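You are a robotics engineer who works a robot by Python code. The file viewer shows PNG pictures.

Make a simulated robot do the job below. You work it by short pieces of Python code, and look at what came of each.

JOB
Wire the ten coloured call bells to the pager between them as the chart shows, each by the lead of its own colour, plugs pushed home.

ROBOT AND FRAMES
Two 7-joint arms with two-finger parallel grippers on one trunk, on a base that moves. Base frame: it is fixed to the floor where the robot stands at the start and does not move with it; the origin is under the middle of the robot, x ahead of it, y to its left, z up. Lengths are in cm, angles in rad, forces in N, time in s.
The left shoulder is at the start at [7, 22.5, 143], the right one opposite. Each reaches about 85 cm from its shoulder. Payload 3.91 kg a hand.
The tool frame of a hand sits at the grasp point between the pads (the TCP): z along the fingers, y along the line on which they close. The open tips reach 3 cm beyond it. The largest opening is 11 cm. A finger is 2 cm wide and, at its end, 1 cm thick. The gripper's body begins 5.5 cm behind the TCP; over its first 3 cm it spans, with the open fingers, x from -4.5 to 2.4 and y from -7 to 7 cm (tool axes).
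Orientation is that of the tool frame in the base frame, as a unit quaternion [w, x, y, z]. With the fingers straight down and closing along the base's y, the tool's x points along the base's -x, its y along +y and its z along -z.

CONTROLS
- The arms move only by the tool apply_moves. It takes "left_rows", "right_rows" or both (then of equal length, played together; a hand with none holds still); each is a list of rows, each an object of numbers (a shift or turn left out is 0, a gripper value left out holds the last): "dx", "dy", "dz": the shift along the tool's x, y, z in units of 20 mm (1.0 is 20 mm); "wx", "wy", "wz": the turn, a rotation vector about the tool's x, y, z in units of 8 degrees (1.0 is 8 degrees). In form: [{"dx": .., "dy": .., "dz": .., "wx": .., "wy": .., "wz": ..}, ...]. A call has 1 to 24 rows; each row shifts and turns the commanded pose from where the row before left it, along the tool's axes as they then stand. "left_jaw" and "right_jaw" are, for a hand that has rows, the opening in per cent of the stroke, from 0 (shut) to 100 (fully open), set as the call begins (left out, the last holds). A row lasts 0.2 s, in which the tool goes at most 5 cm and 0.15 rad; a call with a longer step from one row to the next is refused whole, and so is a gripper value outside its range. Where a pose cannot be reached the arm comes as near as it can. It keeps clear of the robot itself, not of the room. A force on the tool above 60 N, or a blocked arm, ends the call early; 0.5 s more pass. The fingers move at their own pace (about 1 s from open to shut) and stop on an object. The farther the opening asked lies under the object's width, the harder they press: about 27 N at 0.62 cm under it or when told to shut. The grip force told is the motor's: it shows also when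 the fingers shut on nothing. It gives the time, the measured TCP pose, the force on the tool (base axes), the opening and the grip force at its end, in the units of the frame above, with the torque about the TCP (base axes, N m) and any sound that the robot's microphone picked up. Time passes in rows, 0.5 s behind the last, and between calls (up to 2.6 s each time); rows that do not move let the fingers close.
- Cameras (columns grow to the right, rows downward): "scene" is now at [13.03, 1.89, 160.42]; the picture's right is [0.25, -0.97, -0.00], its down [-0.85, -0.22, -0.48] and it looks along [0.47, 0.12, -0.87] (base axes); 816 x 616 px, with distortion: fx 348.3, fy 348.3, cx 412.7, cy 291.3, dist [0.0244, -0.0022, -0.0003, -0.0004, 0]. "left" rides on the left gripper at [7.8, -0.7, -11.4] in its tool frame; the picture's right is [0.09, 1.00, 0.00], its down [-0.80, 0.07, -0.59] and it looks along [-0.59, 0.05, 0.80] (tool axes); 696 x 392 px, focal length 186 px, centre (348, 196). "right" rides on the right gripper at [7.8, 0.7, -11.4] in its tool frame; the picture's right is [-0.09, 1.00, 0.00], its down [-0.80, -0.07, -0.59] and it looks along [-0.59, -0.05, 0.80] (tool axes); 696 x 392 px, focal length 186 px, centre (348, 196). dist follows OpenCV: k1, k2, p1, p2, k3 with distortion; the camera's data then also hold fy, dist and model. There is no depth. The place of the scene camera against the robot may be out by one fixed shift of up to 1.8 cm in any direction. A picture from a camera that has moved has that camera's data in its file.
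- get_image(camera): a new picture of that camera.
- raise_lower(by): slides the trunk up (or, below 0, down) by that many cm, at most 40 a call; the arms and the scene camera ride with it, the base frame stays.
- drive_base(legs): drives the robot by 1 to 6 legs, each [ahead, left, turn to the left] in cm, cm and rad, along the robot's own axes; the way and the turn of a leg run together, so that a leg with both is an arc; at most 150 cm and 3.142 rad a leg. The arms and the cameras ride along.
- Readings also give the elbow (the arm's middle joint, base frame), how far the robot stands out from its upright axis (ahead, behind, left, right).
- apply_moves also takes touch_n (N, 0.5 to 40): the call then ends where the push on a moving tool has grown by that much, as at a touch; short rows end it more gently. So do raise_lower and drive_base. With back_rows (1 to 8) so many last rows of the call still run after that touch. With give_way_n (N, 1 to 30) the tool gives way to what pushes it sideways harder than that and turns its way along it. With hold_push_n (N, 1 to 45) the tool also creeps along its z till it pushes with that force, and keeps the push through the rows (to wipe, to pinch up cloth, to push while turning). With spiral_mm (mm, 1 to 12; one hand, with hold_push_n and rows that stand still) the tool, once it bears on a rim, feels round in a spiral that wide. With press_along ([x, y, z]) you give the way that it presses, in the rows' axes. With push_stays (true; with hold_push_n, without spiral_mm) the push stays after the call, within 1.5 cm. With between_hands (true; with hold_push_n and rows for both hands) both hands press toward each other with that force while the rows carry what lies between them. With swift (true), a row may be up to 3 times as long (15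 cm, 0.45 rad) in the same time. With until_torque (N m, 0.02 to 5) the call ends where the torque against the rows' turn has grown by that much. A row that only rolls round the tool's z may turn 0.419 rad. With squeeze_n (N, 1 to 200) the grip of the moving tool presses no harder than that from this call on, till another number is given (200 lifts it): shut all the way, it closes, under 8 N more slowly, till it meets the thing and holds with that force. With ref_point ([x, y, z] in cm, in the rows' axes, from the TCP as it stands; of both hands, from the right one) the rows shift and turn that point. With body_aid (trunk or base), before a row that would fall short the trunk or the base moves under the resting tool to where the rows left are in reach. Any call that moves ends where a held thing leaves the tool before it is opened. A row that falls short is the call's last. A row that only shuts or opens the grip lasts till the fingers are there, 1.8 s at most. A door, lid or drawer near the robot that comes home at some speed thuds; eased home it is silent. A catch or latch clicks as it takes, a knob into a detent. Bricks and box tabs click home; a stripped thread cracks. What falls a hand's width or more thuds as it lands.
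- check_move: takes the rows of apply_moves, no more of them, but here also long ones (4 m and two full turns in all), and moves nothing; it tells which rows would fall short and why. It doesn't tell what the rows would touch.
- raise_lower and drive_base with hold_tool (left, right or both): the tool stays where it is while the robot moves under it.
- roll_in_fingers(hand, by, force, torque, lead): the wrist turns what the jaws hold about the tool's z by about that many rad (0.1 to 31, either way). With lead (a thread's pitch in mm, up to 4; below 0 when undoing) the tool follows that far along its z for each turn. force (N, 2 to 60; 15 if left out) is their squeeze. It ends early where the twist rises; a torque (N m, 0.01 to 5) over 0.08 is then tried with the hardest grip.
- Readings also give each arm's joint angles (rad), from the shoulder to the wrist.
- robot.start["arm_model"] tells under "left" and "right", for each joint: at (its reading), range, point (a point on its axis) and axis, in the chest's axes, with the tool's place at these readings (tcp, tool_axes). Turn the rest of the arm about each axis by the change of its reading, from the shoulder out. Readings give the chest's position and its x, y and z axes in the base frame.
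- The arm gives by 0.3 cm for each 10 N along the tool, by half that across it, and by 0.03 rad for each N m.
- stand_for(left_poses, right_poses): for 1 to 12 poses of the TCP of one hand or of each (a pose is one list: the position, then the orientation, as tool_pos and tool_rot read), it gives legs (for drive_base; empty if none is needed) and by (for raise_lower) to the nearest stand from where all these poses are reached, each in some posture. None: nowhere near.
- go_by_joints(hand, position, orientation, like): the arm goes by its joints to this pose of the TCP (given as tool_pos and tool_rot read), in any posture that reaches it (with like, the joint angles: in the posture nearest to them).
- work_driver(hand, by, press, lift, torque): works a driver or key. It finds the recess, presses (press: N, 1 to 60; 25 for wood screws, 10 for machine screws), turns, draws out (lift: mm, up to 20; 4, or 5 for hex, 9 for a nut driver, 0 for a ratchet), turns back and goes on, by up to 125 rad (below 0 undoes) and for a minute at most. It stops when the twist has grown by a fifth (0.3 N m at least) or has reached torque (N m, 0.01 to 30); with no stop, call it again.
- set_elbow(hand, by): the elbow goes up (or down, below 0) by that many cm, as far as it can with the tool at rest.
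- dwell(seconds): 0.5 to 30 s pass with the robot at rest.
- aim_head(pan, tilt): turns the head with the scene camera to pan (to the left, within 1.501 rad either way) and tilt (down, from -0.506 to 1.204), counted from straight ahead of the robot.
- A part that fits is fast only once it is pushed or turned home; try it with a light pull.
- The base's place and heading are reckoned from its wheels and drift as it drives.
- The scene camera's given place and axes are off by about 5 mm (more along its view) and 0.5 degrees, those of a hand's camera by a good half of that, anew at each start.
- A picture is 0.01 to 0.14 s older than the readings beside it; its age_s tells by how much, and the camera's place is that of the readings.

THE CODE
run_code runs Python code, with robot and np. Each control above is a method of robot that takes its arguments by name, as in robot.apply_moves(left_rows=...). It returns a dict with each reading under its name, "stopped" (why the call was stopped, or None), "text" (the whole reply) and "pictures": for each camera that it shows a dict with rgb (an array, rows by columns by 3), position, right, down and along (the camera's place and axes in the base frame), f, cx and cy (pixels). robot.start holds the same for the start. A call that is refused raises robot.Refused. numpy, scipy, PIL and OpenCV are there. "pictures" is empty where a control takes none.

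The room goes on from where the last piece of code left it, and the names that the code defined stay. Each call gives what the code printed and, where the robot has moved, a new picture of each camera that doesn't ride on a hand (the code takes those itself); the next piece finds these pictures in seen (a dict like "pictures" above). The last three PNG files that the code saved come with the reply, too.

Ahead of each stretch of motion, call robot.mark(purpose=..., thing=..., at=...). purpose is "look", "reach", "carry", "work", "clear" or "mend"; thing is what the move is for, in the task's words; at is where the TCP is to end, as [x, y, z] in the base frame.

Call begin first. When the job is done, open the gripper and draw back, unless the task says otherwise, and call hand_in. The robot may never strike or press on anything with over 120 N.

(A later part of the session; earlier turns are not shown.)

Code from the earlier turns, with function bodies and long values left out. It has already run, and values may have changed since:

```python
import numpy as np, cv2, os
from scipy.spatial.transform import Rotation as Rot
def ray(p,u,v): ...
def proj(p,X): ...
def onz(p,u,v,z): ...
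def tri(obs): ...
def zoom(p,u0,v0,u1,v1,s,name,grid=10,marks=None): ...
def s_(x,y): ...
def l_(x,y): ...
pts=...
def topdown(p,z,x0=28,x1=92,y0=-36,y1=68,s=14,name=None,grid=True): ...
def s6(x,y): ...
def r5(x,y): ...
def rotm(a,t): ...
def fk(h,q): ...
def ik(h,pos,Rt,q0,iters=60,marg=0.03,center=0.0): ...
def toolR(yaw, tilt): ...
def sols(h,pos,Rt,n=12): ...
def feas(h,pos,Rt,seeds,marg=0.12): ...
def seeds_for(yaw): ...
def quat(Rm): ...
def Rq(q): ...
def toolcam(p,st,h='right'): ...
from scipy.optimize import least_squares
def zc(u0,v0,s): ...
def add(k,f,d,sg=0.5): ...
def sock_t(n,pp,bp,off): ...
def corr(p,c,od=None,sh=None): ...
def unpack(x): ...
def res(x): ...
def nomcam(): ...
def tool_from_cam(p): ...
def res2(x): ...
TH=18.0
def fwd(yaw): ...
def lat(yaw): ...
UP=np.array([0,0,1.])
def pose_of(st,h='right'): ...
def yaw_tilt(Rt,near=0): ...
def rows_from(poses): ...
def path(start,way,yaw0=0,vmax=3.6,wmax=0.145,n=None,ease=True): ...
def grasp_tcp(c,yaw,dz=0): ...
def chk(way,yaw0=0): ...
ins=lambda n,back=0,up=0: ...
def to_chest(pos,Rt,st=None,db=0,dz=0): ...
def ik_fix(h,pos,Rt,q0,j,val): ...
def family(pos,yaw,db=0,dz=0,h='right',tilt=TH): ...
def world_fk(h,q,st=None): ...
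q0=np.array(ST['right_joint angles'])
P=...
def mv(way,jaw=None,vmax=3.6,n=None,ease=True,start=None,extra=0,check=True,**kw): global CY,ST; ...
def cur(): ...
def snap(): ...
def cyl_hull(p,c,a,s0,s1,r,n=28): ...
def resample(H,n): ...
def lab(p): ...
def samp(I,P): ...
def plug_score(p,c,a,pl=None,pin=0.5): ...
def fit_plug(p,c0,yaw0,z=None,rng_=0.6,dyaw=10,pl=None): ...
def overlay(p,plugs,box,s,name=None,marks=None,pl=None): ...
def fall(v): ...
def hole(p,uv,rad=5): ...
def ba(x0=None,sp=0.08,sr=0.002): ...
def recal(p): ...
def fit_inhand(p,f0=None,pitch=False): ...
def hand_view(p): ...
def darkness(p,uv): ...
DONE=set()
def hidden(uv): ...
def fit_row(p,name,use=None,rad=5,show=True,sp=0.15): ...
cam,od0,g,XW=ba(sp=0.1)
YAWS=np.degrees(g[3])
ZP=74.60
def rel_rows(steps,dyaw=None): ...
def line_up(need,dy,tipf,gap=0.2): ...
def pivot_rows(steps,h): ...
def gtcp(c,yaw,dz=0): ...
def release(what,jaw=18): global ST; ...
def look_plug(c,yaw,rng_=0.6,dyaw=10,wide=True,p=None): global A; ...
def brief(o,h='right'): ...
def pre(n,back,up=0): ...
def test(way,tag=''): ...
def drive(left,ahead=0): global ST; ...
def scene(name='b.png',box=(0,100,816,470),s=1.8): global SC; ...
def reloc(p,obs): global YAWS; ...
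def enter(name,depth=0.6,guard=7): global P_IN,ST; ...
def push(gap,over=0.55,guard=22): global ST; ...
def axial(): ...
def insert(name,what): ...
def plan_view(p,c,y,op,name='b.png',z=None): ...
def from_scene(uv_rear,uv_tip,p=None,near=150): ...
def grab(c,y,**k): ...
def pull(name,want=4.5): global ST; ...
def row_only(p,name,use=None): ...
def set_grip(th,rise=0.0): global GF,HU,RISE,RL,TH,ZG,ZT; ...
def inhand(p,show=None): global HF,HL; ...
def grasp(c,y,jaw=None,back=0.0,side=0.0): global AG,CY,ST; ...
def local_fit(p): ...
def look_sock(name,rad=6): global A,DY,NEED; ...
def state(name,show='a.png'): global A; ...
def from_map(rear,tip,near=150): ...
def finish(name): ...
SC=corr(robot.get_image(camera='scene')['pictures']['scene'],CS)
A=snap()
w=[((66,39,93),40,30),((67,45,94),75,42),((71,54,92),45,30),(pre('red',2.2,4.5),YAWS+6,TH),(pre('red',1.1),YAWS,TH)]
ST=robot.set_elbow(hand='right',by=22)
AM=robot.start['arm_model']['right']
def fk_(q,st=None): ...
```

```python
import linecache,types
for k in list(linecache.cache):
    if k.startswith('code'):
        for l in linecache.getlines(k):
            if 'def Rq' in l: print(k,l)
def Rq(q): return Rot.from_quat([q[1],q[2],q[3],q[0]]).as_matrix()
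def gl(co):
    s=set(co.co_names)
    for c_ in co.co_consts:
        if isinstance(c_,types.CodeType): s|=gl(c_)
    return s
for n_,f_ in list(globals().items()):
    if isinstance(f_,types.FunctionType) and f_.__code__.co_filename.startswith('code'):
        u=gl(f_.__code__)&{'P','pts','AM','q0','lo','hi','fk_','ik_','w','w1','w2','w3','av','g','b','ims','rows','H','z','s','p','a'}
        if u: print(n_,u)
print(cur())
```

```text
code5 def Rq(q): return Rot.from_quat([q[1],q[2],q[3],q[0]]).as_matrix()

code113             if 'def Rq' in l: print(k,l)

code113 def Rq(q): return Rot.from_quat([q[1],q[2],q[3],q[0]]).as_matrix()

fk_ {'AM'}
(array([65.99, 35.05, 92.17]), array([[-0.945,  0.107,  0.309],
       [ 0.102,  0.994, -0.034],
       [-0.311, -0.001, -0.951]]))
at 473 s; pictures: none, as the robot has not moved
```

```python
q0=np.array(ST['right_joint angles']); P0_,R0_,pts=fk_(q0); print(P0_,cur()[0],np.abs(R0_-cur()[1]).max().round(3),pts[3],pts[1])
qlo,qhi=np.array(AM['range']).T
def ik_(p,R,q,elz):
    f=lambda q:(lambda o:np.r_[o[0]-p,30*Rot.from_matrix(o[1]@R.T).as_rotvec(),0.3*(o[2][3][2]-elz)])(fk_(q))
    s=least_squares(f,np.clip(q,qlo+.01,qhi-.01),bounds=(qlo,qhi)); return s.x,np.abs(s.fun).max()
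for tgt,yy,tt in (((66,35.05,92.2),-6.2,18),((66,39,93),40,30),((67,43,94),70,40)):
    for elz in (98,106,114):
        q1,e=ik_(np.array(tgt),toolR(yy,tt),np.array([0.9,0.6,-1.3,1.7,-0.9,-1.0,1.2]),elz)
        tr=np.array([fk_(q0+(q1-q0)*s)[0]-(P0_+(np.array(tgt)-P0_)*s) for s in np.linspace(0,1,11)])
        print(tgt,yy,elz,'q',np.round(q1,2),'err',round(e,2),'elbow',np.round(fk_(q1)[2][3],1),'stray',np.round(tr[5],1))
```

```text
[65.581 35.044 92.368] [65.99 35.05 92.17] 0.006 [28.346 37.105 94.761] [ 23.689  33.569 124.257]
(66, 35.05, 92.2) -6.2 98 q [ 0.84  0.8  -0.95  1.87 -1.47 -0.7   2.38] err 3.73 elbow [ 39.4  12.  110.4] stray [ 7.8 10.3  7.7]
(66, 35.05, 92.2) -6.2 106 q [ 1.    0.81 -1.11  1.87 -1.47 -0.62  2.48] err 2.15 elbow [ 41.   11.7 113.2] stray [ 8.  13.2  9.6]
(66, 35.05, 92.2) -6.2 114 q [ 1.13  0.81 -1.25  1.87 -1.47 -0.55  2.55] err 0.43 elbow [ 42.3  11.7 115.4] stray [ 7.8 15.7 11.1]
(66, 39, 93) 40 98 q [ 0.41  0.61 -0.36  1.92 -1.47 -0.67  1.3 ] err 1.25 elbow [ 34.1  16.  102.2] stray [6.7 2.4 4.3]
(66, 39, 93) 40 106 q [ 0.55  0.76 -0.57  1.94 -1.36 -0.56  1.4 ] err 0.0 elbow [ 35.4  12.8 106. ] stray [7.7 4.4 6.5]
(66, 39, 93) 40 114 q [ 0.93  0.97 -1.09  1.98 -1.09 -0.37  1.53] err 0.0 elbow [ 37.2   8.7 114. ] stray [ 8.7 10.5 11.1]
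(67, 43, 94) 70 98 q [ 0.5   0.56 -0.37  1.73 -1.47 -0.33  0.76] err 1.37 elbow [ 36.5  17.1 102.6] stray [8.1 3.5 3.7]
(67, 43, 94) 70 106 q [ 0.62  0.7  -0.58  1.76 -1.33 -0.2   0.83] err 0.0 elbow [ 37.2  13.9 106. ] stray [8.9 5.4 5.6]
(67, 43, 94) 70 114 q [ 0.97  0.92 -1.12  1.81 -1.    0.02  0.99] err 0.0 elbow [ 38.6   9.5 114. ] stray [ 9.5 11.8 10.4]
at 473 s; pictures: none, as the robot has not moved
```

```python
end=[(pre('red',2.2,4.5),YAWS+3,TH),(pre('red',1.1),YAWS,TH),(pre('red',-1.9),YAWS,TH)]
for yy,tt in ((-4,18),(10,26),(20,30),(35,30),(50,30),(50,18),(70,18),(70,10),(10,40)):
    test([((73,41,92),yy*0.7,18+(tt-18)*0.7),((76,49,91),yy,tt)]+end,'yaw %d tilt %d:'%(yy,tt))
# swivel feasibility
def swivel(p,R,q):
    out=[]
    for ey in np.arange(44,10,-4):
        f=lambda q:(lambda o:np.r_[o[0]-p,30*Rot.from_matrix(o[1]@R.T).as_rotvec(),0.3*(o[2][3][1]-ey)])(fk_(q))
        s=least_squares(f,q); q=s.x; out.append((ey,round(fk_(q)[2][3][2]),round(q[4],2),round(np.abs(s.fun).max(),1)))
    return [tuple(float(v) for v in o) for o in out]
for p_,yy,tt in (((73,41,92),0,18),((76,49,91),10,26),((76,49,91),40,26)):
    print(p_,yy,tt,swivel(np.array(p_,float),toolR(yy,tt),q0))
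```

```text
yaw -4 tilt 18: 11 every row is in reach
yaw 10 tilt 26: 11 every row is in reach
yaw 20 tilt 30: 12 every row is in reach
yaw 35 tilt 30: 15 right hand would fall short: row 1, 2, 3, 6 (row 1: the arm would meet the robot's body; short by 0.4 cm and 0.035 rad; another posture of the arm reaches the last pose; with body_aid the robot looks for a place from which the row
yaw 50 tilt 30: 18 right hand would fall short: row 1, 2, 3, 4, 5, 6 (row 1: the arm would meet the robot's body; short by 0.3 cm and 0.035 rad; another posture of the arm reaches the last pose; with body_aid the robot looks for a place from which t
yaw 50 tilt 18: 17 right hand would fall short: row 1, 2, 3, 4, 5, 6, 7 (row 1: the arm would meet the robot's body; short by 0.5 cm and 0.052 rad; another posture of the arm reaches the last pose; with body_aid the robot looks for a place from whic
yaw 70 tilt 18: 22 right hand would fall short: row 1, 2, 3, 4, 5, 6, 7, 8, 9, 10 (row 1: the arm would meet the robot's body; short by 0.4 cm and 0.052 rad; another posture of the arm reaches the last pose; with body_aid the robot looks for a place
yaw 70 tilt 10: 22 right hand would fall short: row 1, 2, 3, 4, 5, 6, 7, 8, 9, 10 (row 1: the arm would meet the robot's body; short by 0.4 cm and 0.07 rad; another posture of the arm reaches the last pose; with body_aid the robot looks for a place 
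yaw 10 tilt 40: 12 right hand would fall short: row 12 (row 12: the arm would meet the robot's body; short by 0.7 cm and 0.0 rad; another posture of the arm reaches the last pose; with body_aid the robot looks for a place from which the rows are in 
(73, 41, 92) 0 18 [(44.0, 101.0, -1.69, 0.0), (40.0, 99.0, -1.31, 0.0), (36.0, 97.0, -0.53, 0.0), (32.0, 97.0, 0.59, 0.0), (28.0, 101.0, 1.6, 0.0), (24.0, 108.0, 1.97, 0.0), (20.0, 112.0, 2.14, 0.8), (16.0, 112.0, 2.14, 1.9), (12.0, 113.0, 2.14, 3.0)]
(76, 49, 91) 10 26 [(44.0, 105.0, -2.31, 0.0), (40.0, 107.0, -2.9, 0.2), (36.0, 107.0, -2.91, 1.3), (32.0, 107.0, -2.92, 2.5), (28.0, 107.0, -2.94, 3.7), (24.0, 112.0, -3.93, 1.8), (20.0, 112.0, -3.94, 2.8), (16.0, 112.0, -3.94, 3.9), (12.0, 112.0, -3.94, 4.9)]
(76, 49, 91) 40 26 [(44.0, 100.0, 1.06, 0.0), (40.0, 99.0, -1.07, 0.0), (36.0, 100.0, -1.42, 0.0), (32.0, 101.0, -1.46, 0.0), (28.0, 103.0, -1.42, 0.0), (24.0, 106.0, -1.34, 0.0), (20.0, 113.0, -1.15, 0.0), (16.0, 118.0, -0.99, 0.9), (12.0, 118.0, -0.98, 2.0)]
at 473 s; pictures: scene
```

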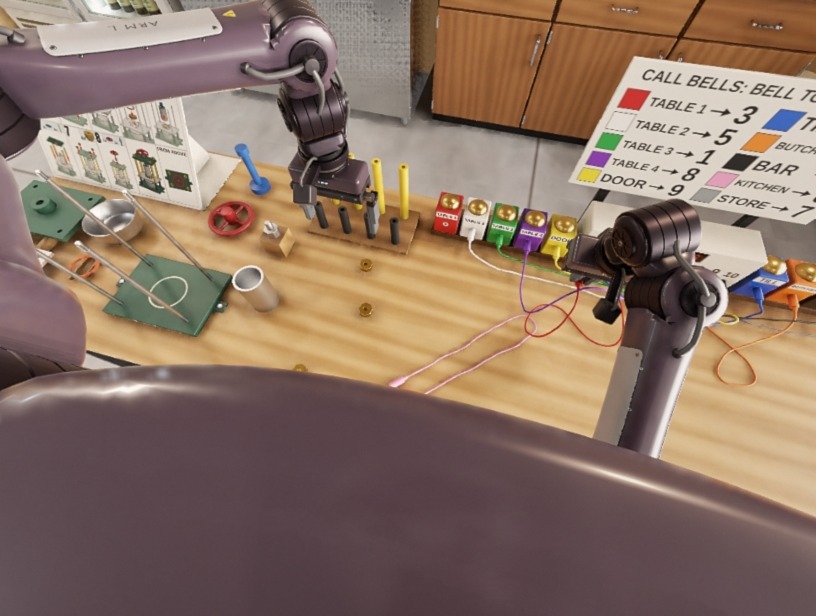

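```python
w=[((73,41,92),13,26),((76,49,91),20,30),((76.8,55.5,89),12,27),(pre('red',2.2,4.5),YAWS+3,20)]
if test(w+end[1:]):
    robot.mark(purpose='carry',thing='red plug to the red bell',at=pre('red',-1.3).tolist())
    mv(w,vmax=2.6,touch_n=2.5)
    A=snap(); zoom(A,60,0,640,300,2.2,'a.png',grid=50)
    scene(); print(ST['right_elbow'])
```

```text
12 right hand would fall short: row 11 (row 11: the arm would meet the robot's body; short by 1.0 cm and 0.0 rad; another posture of the arm reaches the last pose; with body_aid the robot looks for a place from which the rows are in
at 473 s; pictures: scene
```

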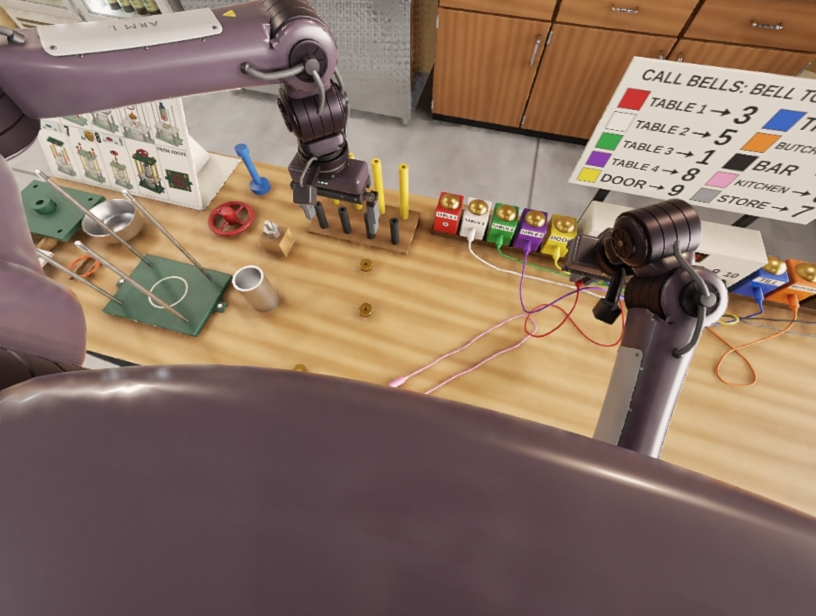

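```python
w=[((73,41,92),13,26),((76,49,91),20,30),((76.8,56.5,88.5),12,25)]
if test(w):
    robot.mark(purpose='carry',thing='red plug to the red bell',at=pre('red',-1.3).tolist())
    mv(w,vmax=2.6,touch_n=2.5)
    A=snap(); zoom(A,60,0,640,300,2.2,'a.png',grid=50)
    scene(); print(ST['right_elbow'])
```

```text
8 every row is in reach
t=483.5 pos=[76.78 56.45 88.48] yaw=12.0 tilt=25.2 F=[-0.3, 0.0, -0.9] M=[0.03, 0.03, 0.01] w=1.13 gf=26.5 q=[ 0.47 -0.09 -0.55  1.41 -0.34 -1.42  0.63]
   rows 12 aim [76.8 56.5 88.5]
[39.01, 35.98, 98.19]
at 484 s; pictures: scene, a.png, b.png
```

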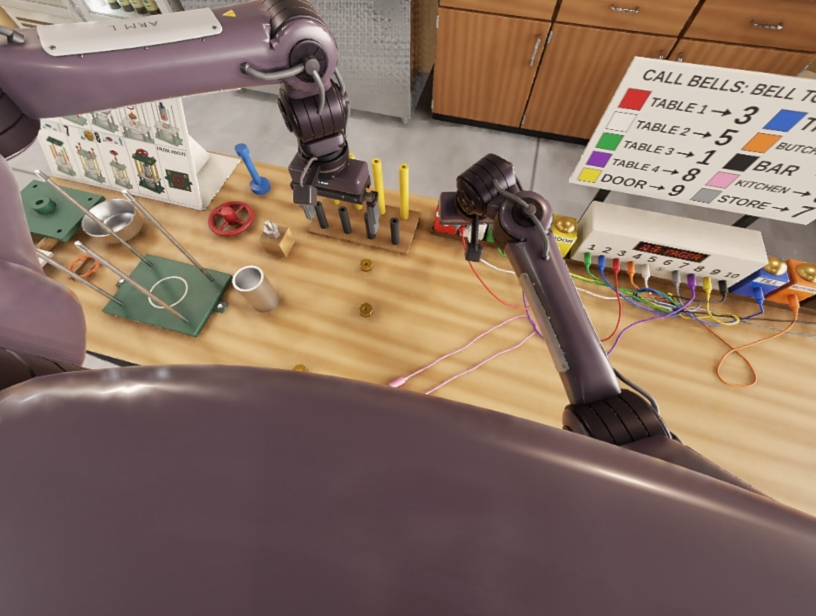

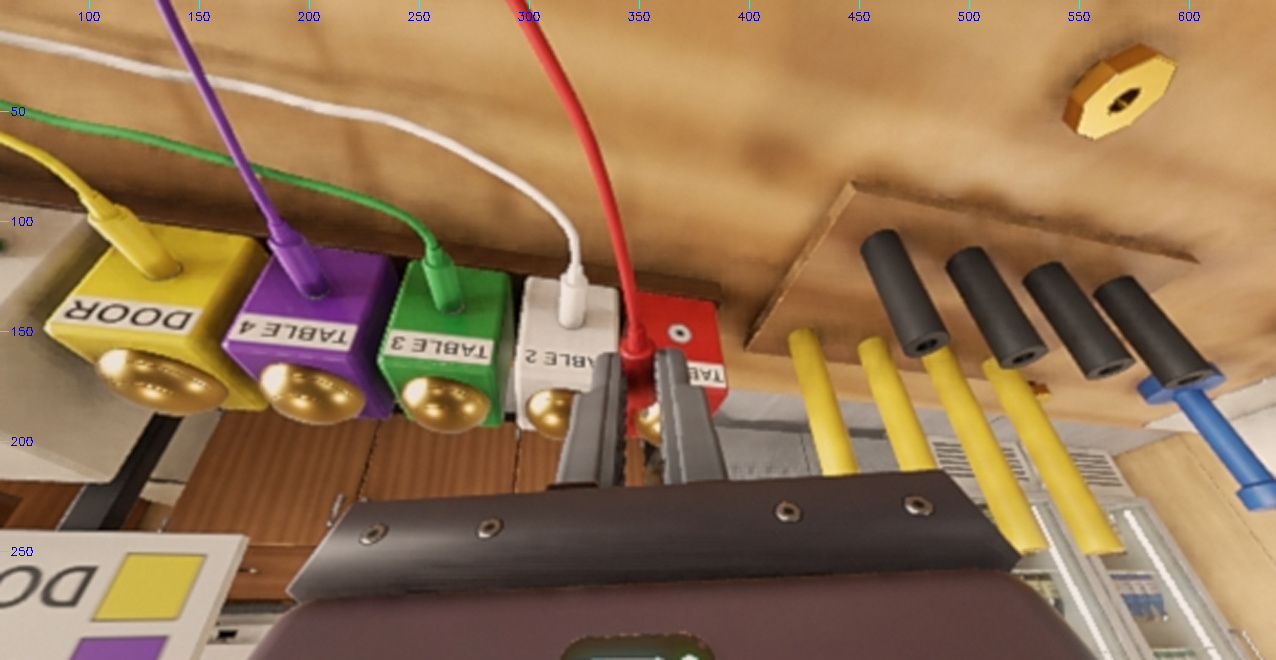

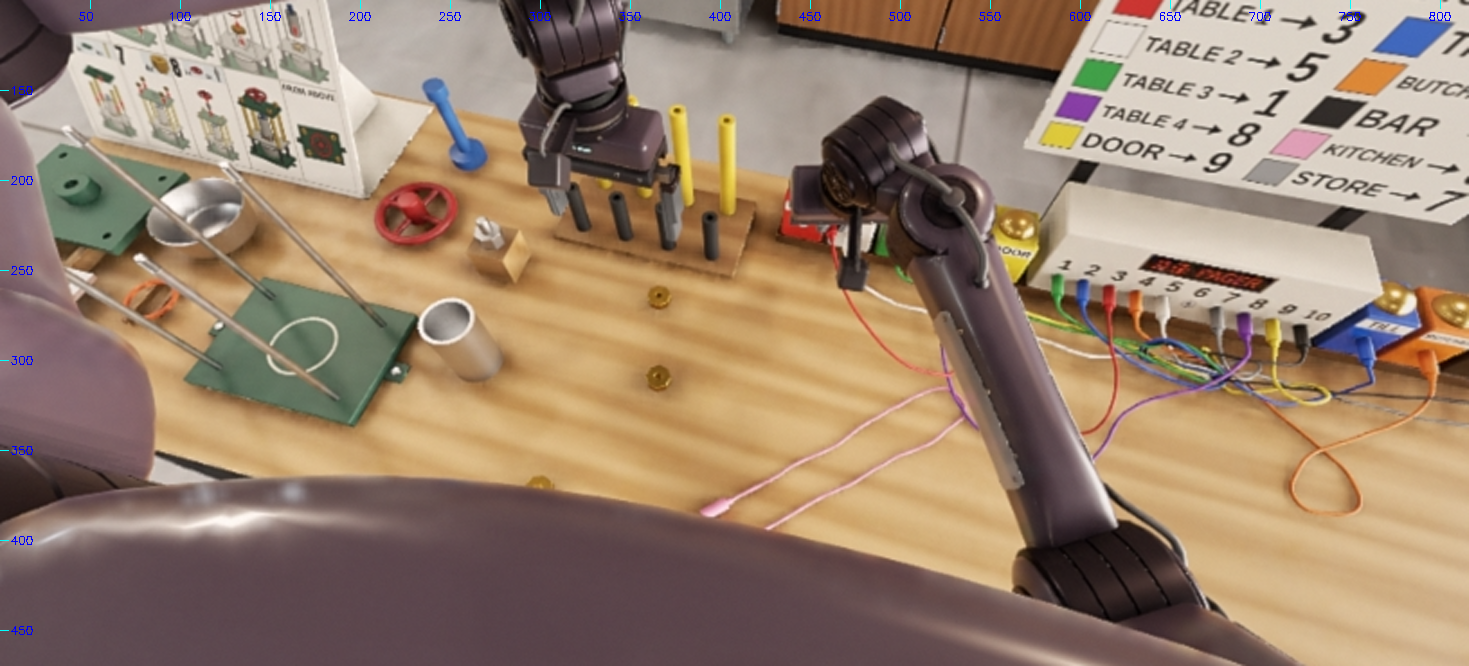

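```python
q=np.array(ST['right_joint angles']); P0_,R0_,_=fk_(q)
for elz in (101,105,109,113,117):
    q,e=ik_(P0_,R0_,q,elz); print(elz,np.round(q,2),round(e,2),np.round(fk_(q)[2][3],1))
ST=robot.set_elbow(hand='right',by=17); brief(ST); print(ST['right_elbow'])
w=[(pre('red',2.0,3.6)-lat(YAWS)*0.5,YAWS+4,20),(pre('red',1.1),YAWS,TH)]
if test(w+end[2:]):
    mv(w,vmax=2.2)
    look_sock('red')
```

```text
101 [ 0.63 -0.01 -0.61  1.31 -0.93 -1.32  1.26] 0.0 [ 42.8  33.7 101. ]
105 [ 0.83  0.08 -0.85  1.24 -1.16 -1.1   1.69] 0.0 [ 46.7  31.  105. ]
109 [ 1.01  0.14 -1.11  1.23 -1.19 -0.88  1.92] 0.0 [ 49.3  29.2 109. ]
113 [ 1.17  0.17 -1.36  1.25 -1.16 -0.69  2.1 ] 0.0 [ 51.1  28.4 113. ]
117 [ 1.33  0.16 -1.59  1.27 -1.09 -0.51  2.25] 0.0 [ 52.4  28.5 117. ]
t=485.9 pos=[76.8  56.46 88.52] yaw=12.0 tilt=25.1 F=[-0.8, 0.2, -0.3] M=[0.0, -0.01, -0.01] w=1.13 gf=26.6 q=[ 1.29  0.17 -1.54  1.26 -1.11 -0.55  2.22]
[52.48, 28.37, 116.22]
 5 every row is in reach
t=488.2 pos=[78.59 60.44 81.8 ] yaw=-4.7 tilt=18.0 F=[-0.5, 0.8, -0.4] M=[0.01, 0.02, 0.0] w=1.13 gf=27.4 q=[ 1.2  -0.21 -1.52  0.63 -1.09 -0.53  2.26]
   rows 6 aim [78.57 60.42 81.79]
plug ahead now 1.14, at grasp 1.14
holes {'red': 0.0}
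hole in hand frame [ 4.85  -0.031 -3.005] shift from map [-0.083  0.001 -0.013  0.     0.   ] row yaw 0.18
need [ 1.065 -0.031 -0.015] yaw 0.18
at 488 s; pictures: scene, a.png
```

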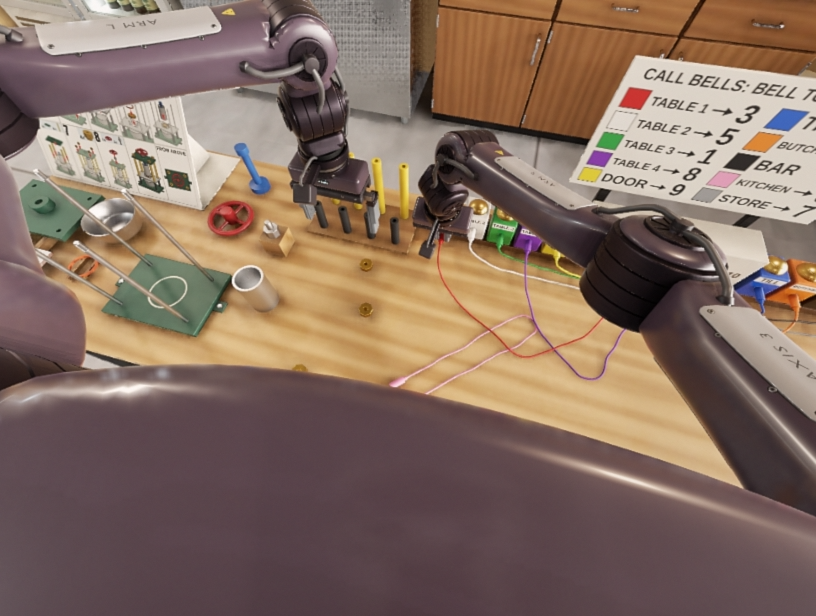

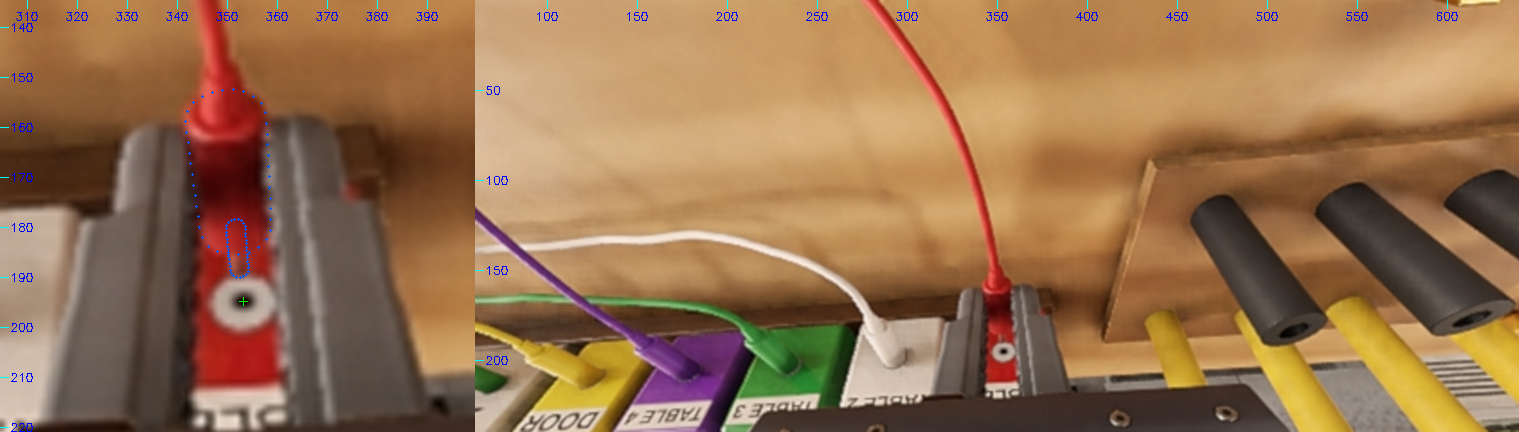

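```python
insert('red','red plug in the red bell')
scene()
```

```text
t=490.4 pos=[80.12 60.28 81.73] yaw=-4.7 tilt=17.9 F=[-3.69, -0.59, 0.33] M=[0.0, 0.09, -0.05] w=1.13 gf=27.3 q=[ 1.21 -0.3  -1.51  0.43 -1.04 -0.48  2.15]
   few holes []
socket [ 3.328  0.018 -2.885] gap 0.96 (plug moved 0.04)
t=493.9 pos=[80.96 60.22 81.87] yaw=-4.2 tilt=16.5 F=[-22.47, -0.42, 1.51] M=[0.0, 0.17, -0.02] w=1.13 gf=27.0 q=[ 0.92 -0.25 -0.77  0.59 -0.66 -1.13  1.37]
   >> heard: snap | stopped in row 9 (right hand): the force on the tool changed by as much as was asked; the commanded pose now lies on the row's line, as far along as t
   few holes []
socket [ 2.617 -0.022 -2.987] gap 0.13 (plug moved -0.08)
Traceback (most recent call last):
  File "code119", line 1, in <module>
    insert('red','red plug in the red bell')
    ~~~~~~^^^^^^^^^^^^^^^^^^^^^^^^^^^^^^^^^^
  File "code38", line 14, in insert
    if not(sn and gp<0.12): raise RuntimeError('not home')
                            ^^^^^^^^^^^^^^^^^^^^^^^^^^^^^^
RuntimeError: not home
at 494 s; pictures: scene, a.png
```

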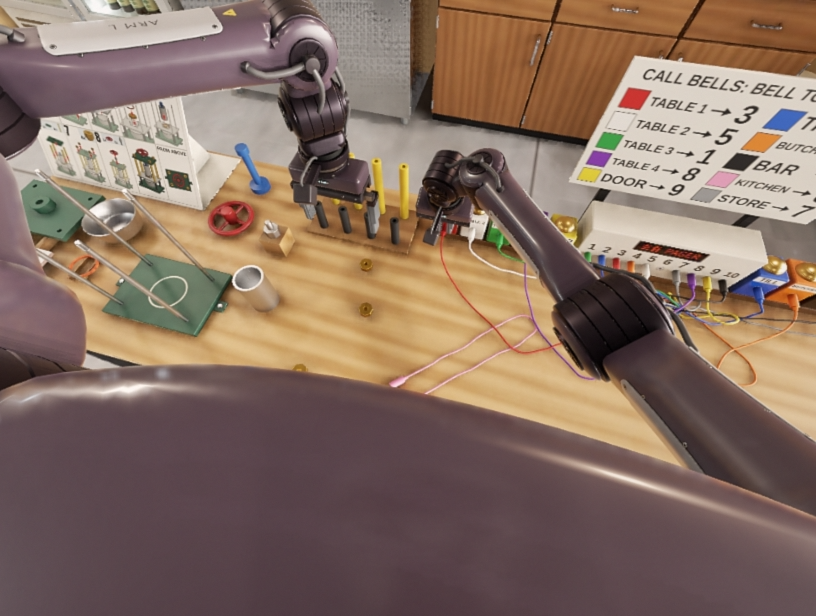

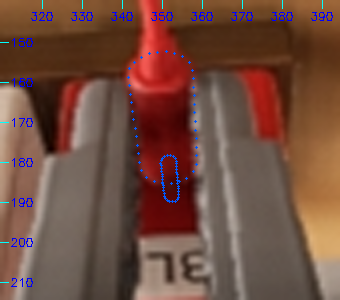

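```python
gp=pull('red')
if axial()<1.5 and gp<0.25: gp=pull('red')
print(axial(),gp)
```

```text
t=495.0 pos=[79.63 60.25 81.88] yaw=-4.1 tilt=16.9 F=[-0.06, 0.4, 0.82] M=[0.02, 0.0, 0.01] w=1.13 gf=26.9 q=[ 0.87 -0.21 -0.78  0.7  -0.7  -1.17  1.42]
   >> heard: pop
pull -0.1 N
   few holes []
socket [ 3.833  0.028 -2.916] gap 1.43 (plug moved -0.00)
-0.09092998195947287 1.4285483760783861
at 495 s; pictures: scene, a.png
```

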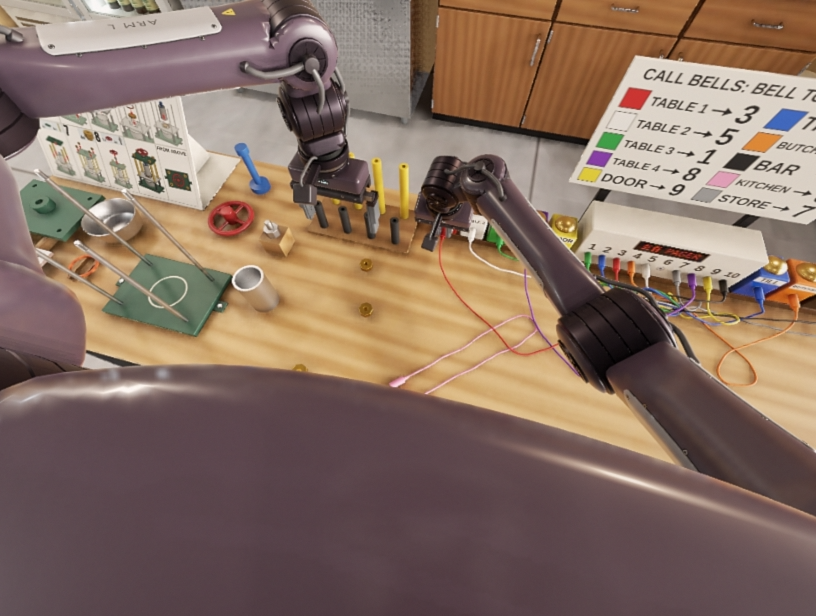

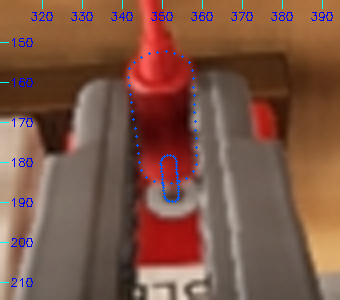

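```python
robot.mark(purpose='mend',thing='press the red plug home again in the red bell',at=pre('red',-1.3).tolist())
ps=[(np.zeros(3),toolR(0,16.9)),(np.array([-0.12,0,-0.10]),toolR(0,18))]+[(np.array([f,0,-0.10]),toolR(0,18)) for f in (0.05,0.2,0.35,0.5,0.65,0.78)]
rows=rows_from(ps)+[{},{}]; print(robot.check_move(right_rows=rows)['text'][:80])
ST=robot.apply_moves(right_rows=rows,touch_n=7); brief(ST)
gp=state('red')-0.08; print(gp)
```

```text
every row is in reach
t=497.3 pos=[80.36 60.32 81.67] yaw=-4.2 tilt=17.4 F=[-7.02, -0.92, 2.36] M=[0.02, 0.06, 0.03] w=1.13 gf=26.4 q=[ 0.88 -0.22 -0.79  0.67 -0.68 -1.15  1.4 ]
   >> stopped in row 9 (right hand): the force on the tool changed by as much as was asked; the commanded pose now lies on the row's line, as far along as t
   few holes []
socket [ 3.14  -0.058 -2.865] gap 0.79 (plug moved -0.04)
0.7116248961382566
at 497 s; pictures: scene, a.png
```

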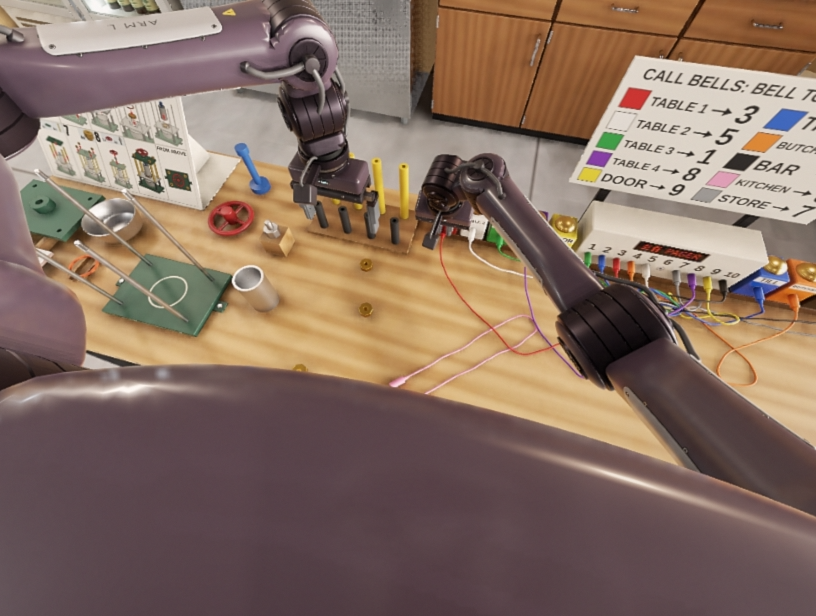

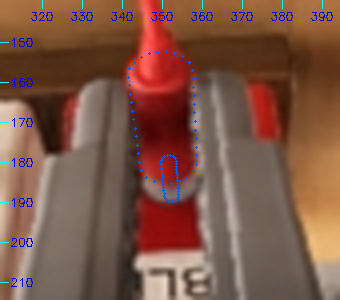

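```python
print(ST['stopped'])
print([l for l in ST['text'].split('\n') if 'right' in l or 'stop' in l])
```

```text
stopped in row 9 (right hand): the force on the tool changed by as much as was asked; the commanded pose now lies on the row's line, as far along as the tool got
['right_tool_pos: [80.36, 60.32, 81.67]', 'right_tool_rot: [0.151, 0.036, 0.988, -0.009]', 'right_contact_force: [-3.8, -0.7, 1.5]', 'right_mean force: [-7.02, -0.92, 2.36]', 'right_moment: [0.02, 0.06, 0.03]', 'right_width: 1.13', 'right_gripper_force: 26.4', 'right_joint angles: [0.885, -0.218, -0.787, 0.674, -0.677, -1.15, 1.405]', 'right_elbow: [47.72, 39.61, 106.62]', "right joints allow a turn about the tool's z of: [0.873, -2.967]", "stopped in row 9 (right hand): the force on the tool changed by as much as was asked; the commanded pose now lies on the row's line, as far along as the tool got"]
at 497 s; pictures: none, as the robot has not moved
```

```python
def axial():
    k='right_mean force' if ('right_mean force' in ST and not ST['stopped']) else 'right_contact_force'
    return float(np.array(ST[k])@fwd(YAWS))
sn=push(0.71,over=0.42,guard=24); gp=state('red')-0.08; print(sn,gp,axial(),ST['right_contact_force'])
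if sn and gp<0.12:
    gp=pull('red',want=3.5)-0.08
    if axial()<1.5 and gp<0.12: gp=pull('red',want=3.5)-0.08
    print(gp,axial())
```

```text
t=499.0 pos=[80.88 60.29 81.8 ] yaw=-4.2 tilt=16.8 F=[-15.55, -1.05, 3.68] M=[-0.01, 0.36, -0.07] w=1.13 gf=26.9 q=[ 0.92 -0.25 -0.77  0.58 -0.65 -1.12  1.36]
   >> heard: snap
   few holes []
socket [ 2.627  0.009 -2.965] gap 0.17 (plug moved -0.08)
True 0.08859323788622132 -15.421224442109086 [-16.6, 0.0, 4.0]
t=500.1 pos=[80.83 60.28 81.75] yaw=-4.4 tilt=17.8 F=[4.76, 0.17, -0.2] M=[0.03, -0.06, 0.04] w=1.13 gf=26.7 q=[ 0.89 -0.22 -0.79  0.66 -0.66 -1.14  1.4 ]
pull 4.7 N
   few holes []
socket [ 2.626 -0.027 -2.854] gap 0.29 (plug moved -0.08)
0.2090588066902957 4.7323575472877275
at 500 s; pictures: scene, a.png
```

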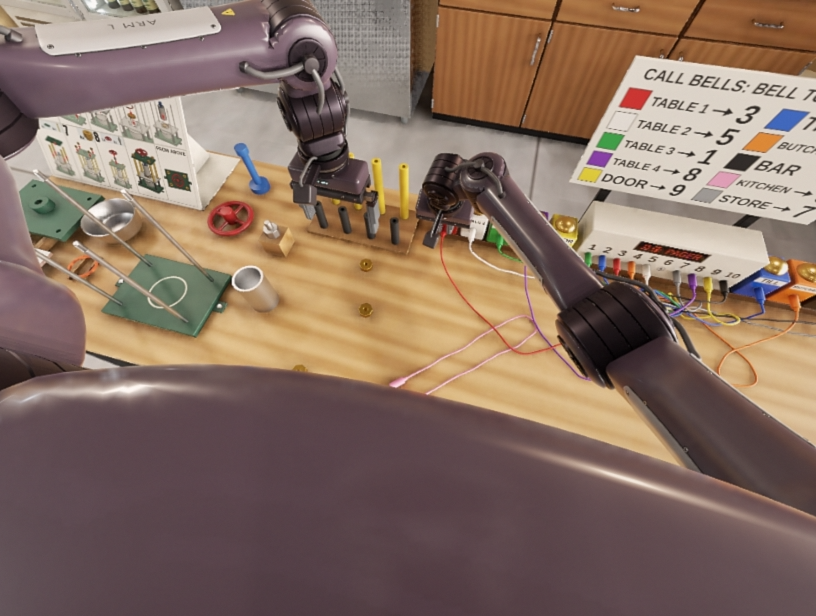

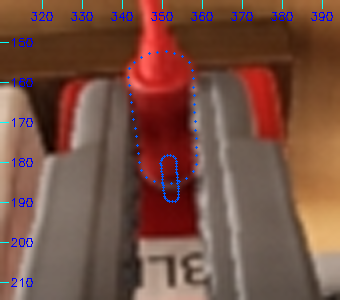

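```python
DONE.add('red'); set_grip(18,0)
scene(); zoom(SC,370,290,630,410,5.5,'a.png',grid=20)
print(XW['Qpi1'],XW['Qpi2'],proj(SC,XW['Qpi1']),proj(SC,XW['Qpi2']))
p0=cur()[0]
for nm in ('Qpi1','Qpi2'):
    c=XW[nm].copy(); y=130
    for mid in ((64,58,90),(62,52,92)):
        test([(p0+UP*4.5-fwd(YAWS)*1,YAWS+3,TH),(mid,65,TH),(gtcp(c,y,4.5),y,TH),(gtcp(c,y,0),y,TH)],nm)
```

```text
[46.655 64.112 74.531] [43.348 61.26  74.531] [396.335 382.533] [407.659 402.852]
Qpi1 20 every row is in reach
Qpi1 20 every row is in reach
Qpi2 20 every row is in reach
Qpi2 20 every row is in reach
at 500 s; pictures: scene, b.png, a.png
```

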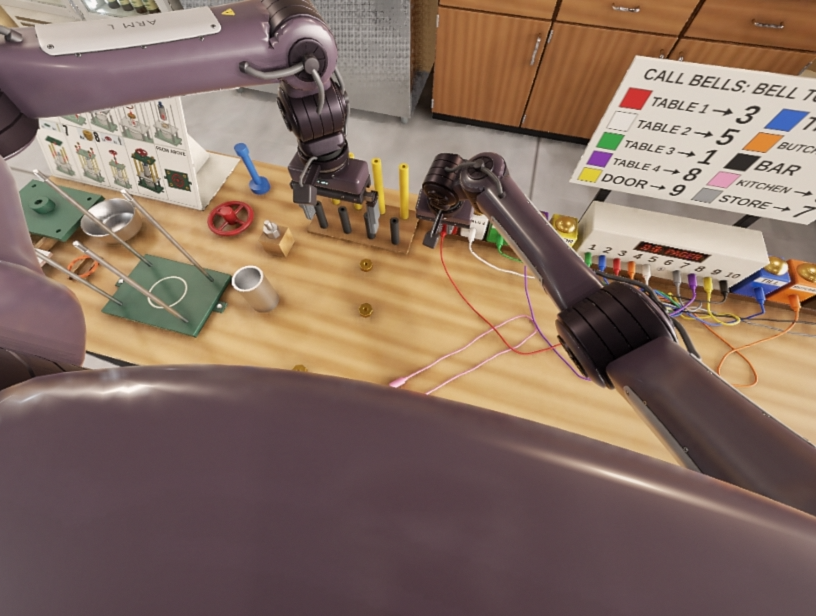

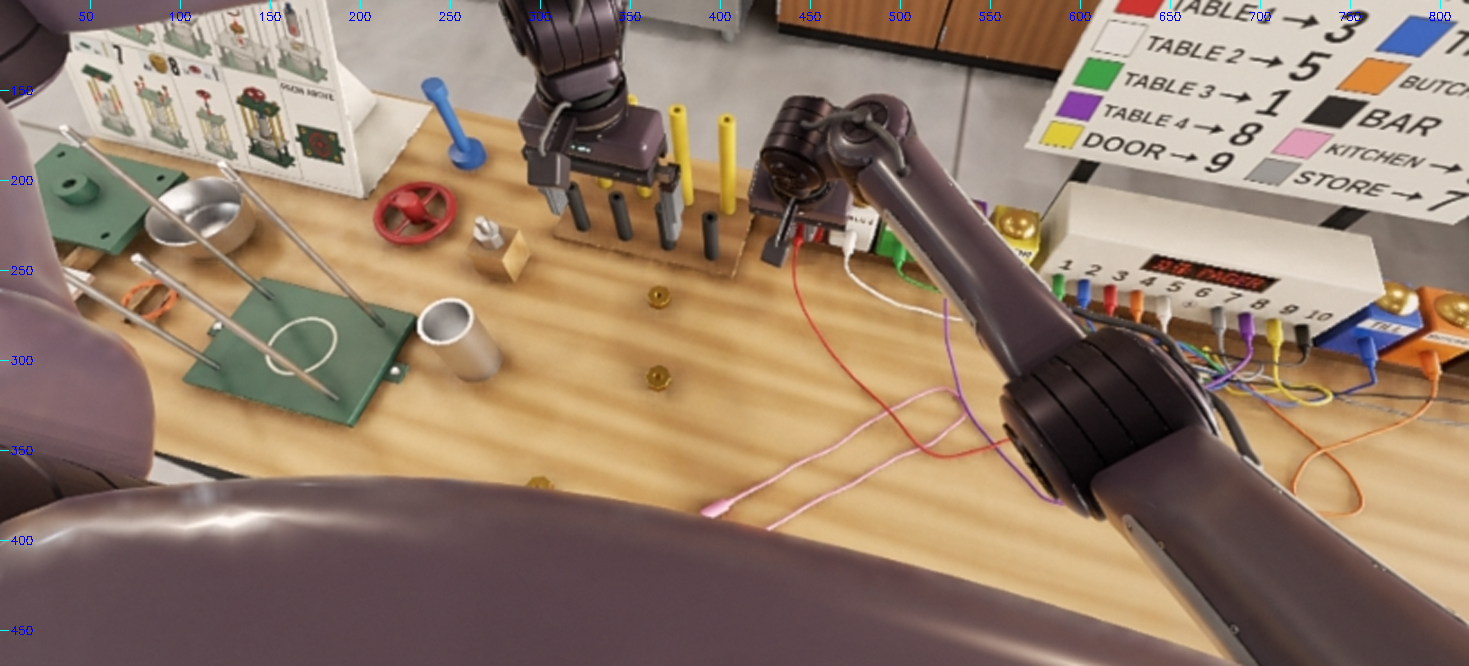

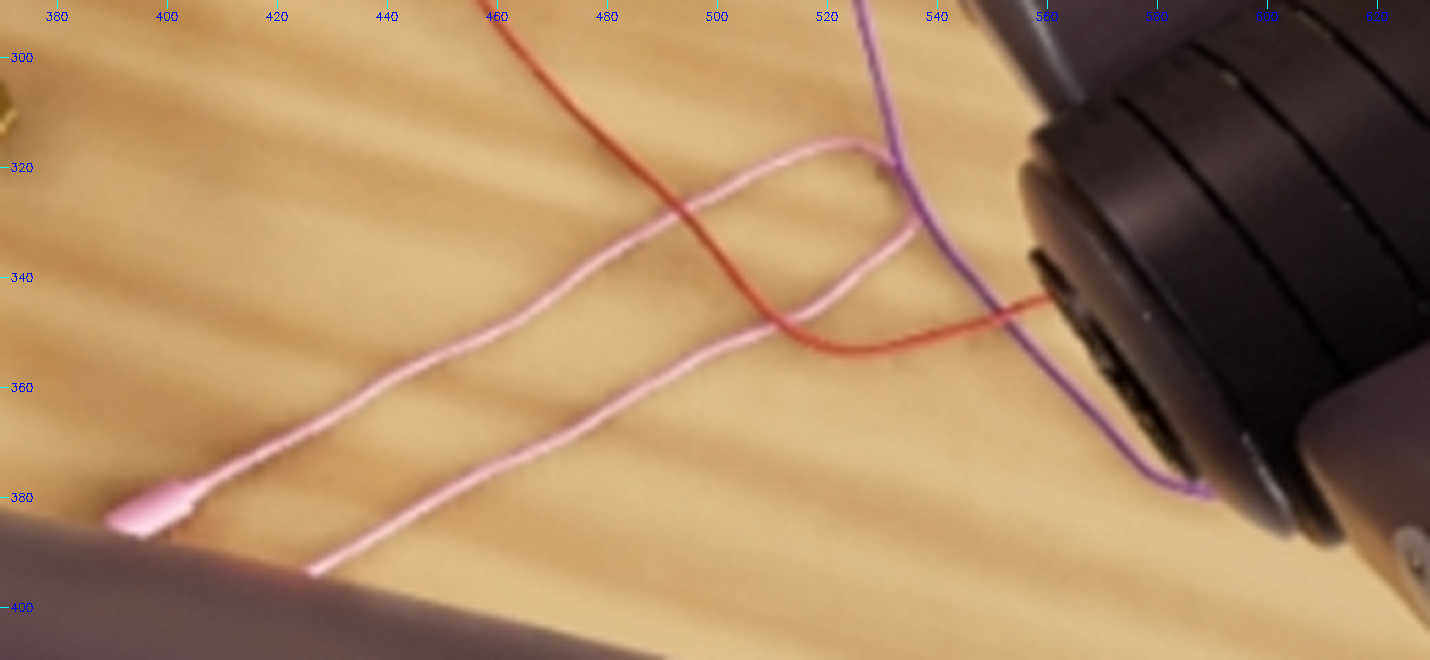

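```python
a_=onz(SC,427,394,74.3); b_=onz(SC,445,383.5,74.3); y=float(np.degrees(np.arctan2(*(a_-b_)[[1,0]]))); print(y)
c=XW['Qpi2'].copy(); c[2]=ZP
release('red plug in the red bell')
p0=cur()[0]
robot.mark(purpose='reach',thing='pink plug',at=gtcp(c,y).tolist())
mv([(p0+UP*4.5-fwd(YAWS)*1,YAWS+3,TH),((62,58,90),y/2,TH),(gtcp(c,y,4.5),y,TH)],jaw=22)
c,y=look_plug(c,y,rng_=0.9,dyaw=15); plan_view(A,c,y,2.4); print(ST['right_elbow'])
```

```text
129.9678623835946
t=501.8 pos=[80.92 60.1  81.69] yaw=-4.2 tilt=17.8 F=[0.09, 0.48, 0.46] M=[-0.03, 0.01, 0.0] w=1.95 gf=0.0 q=[ 0.9  -0.22 -0.79  0.65 -0.66 -1.14  1.39]
t=507.5 pos=[43.75 60.44 81.81] yaw=129.6 tilt=18.0 F=[-0.9, 0.6, -0.2] M=[0.0, 0.01, -0.01] w=2.45 gf=0.0 q=[ 1.14  0.25 -1.76  1.86 -1.17 -0.26  0.76]
   rows 19 aim [44.05 60.42 81.7 ]
plug [42.899 61.262 74.6  ] 129.3 score 4.37
[49.99, 26.07, 111.62]
at 508 s; pictures: scene, a.png, b.png
```

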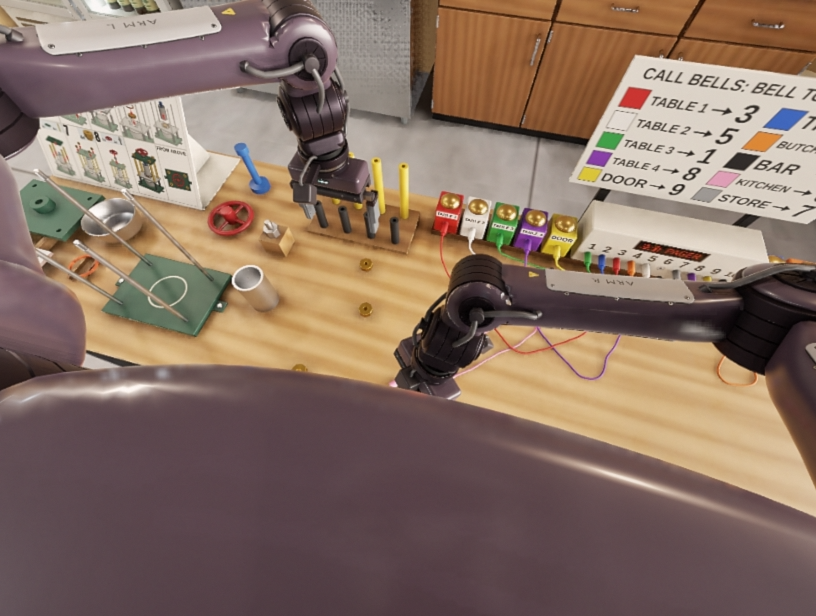

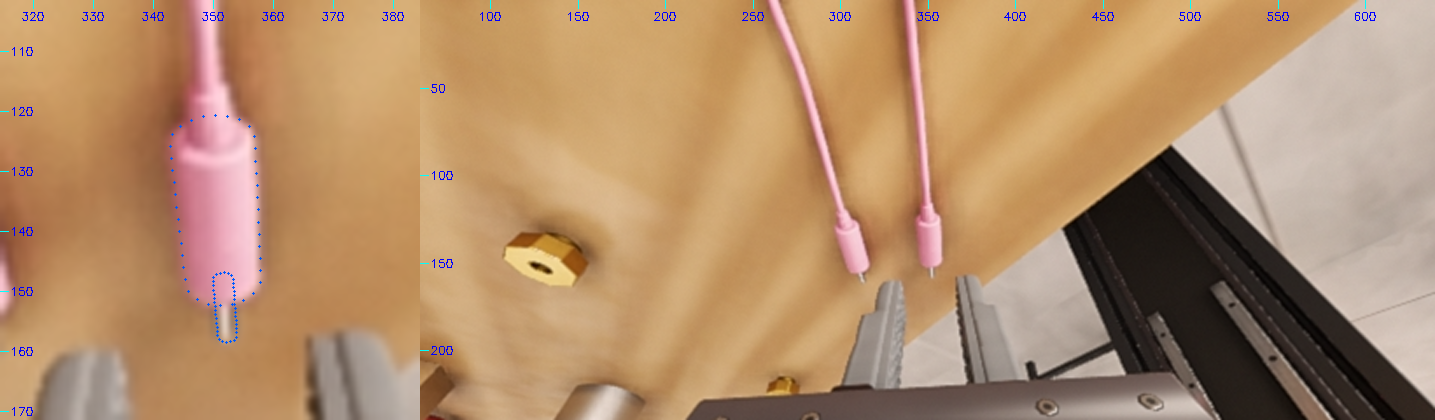

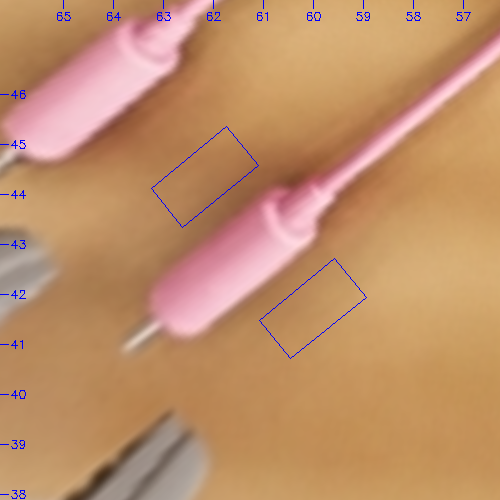

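```python
grab(c,y)
p0=cur()[0]
w=[(p0+UP*5+np.array([0.3,-0.3,0]),y-3,TH),((47,53,96),100,TH),((56,39,103),58,TH),((68,23,97),18,TH),(pre('p6',1.7,4.5),YAWS+2,TH),(pre('p6',0.9),YAWS,TH)]
if test(w):
    robot.mark(purpose='carry',thing='pink plug to port 6',at=pre('p6',-1.3).tolist())
    mv(w,vmax=3.2)
    look_sock('p6')
    scene(); print(ST['right_elbow'])
```

```text
t=510.8 pos=[43.99 60.31 77.17] yaw=129.7 tilt=18.3 F=[1.4, -2.8, 3.7] M=[-0.1, -0.01, 0.03] w=2.45 gf=0.2 q=[ 1.07  0.25 -1.82  1.76 -1.06 -0.3   0.63]
   >> stopped in row 10 (right hand): the force on the tool changed by as much as was asked; the commanded pose now lies on the row's line, as far along as 
z 77.18 between fingers [ 1.25   0.114 -2.6  ] -1.1 4.33
t=511.8 pos=[43.76 60.33 77.11] yaw=129.8 tilt=18.4 F=[-0.12, -0.24, 0.77] M=[0.02, 0.03, 0.01] w=1.16 gf=27.0 q=[ 1.07  0.25 -1.82  1.76 -1.06 -0.3   0.63]
in hand [ 1.295 -0.011 -2.71 ] -1.2 4.55
 22 every row is in reach
t=519.2 pos=[74.81 13.93 81.93] yaw=-4.1 tilt=18.1 F=[-0.8, 0.1, 0.5] M=[0.03, -0.02, -0.01] w=1.16 gf=26.9 q=[ 1.29  0.93 -1.72  1.23 -0.85 -0.12  1.85]
   rows 27 aim [74.98 13.9  81.51]
plug ahead now 1.37, at grasp 1.29
holes {'p6': 0.0}
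hole in hand frame [ 5.005 -0.123 -3.005] shift from map [-0.068 -0.062 -0.01   0.     0.   ] row yaw -0.2
need [ 1.061 -0.123 -0.295] yaw -0.2
[40.51, 9.31, 118.77]
at 519 s; pictures: scene, a.png, b.png
```

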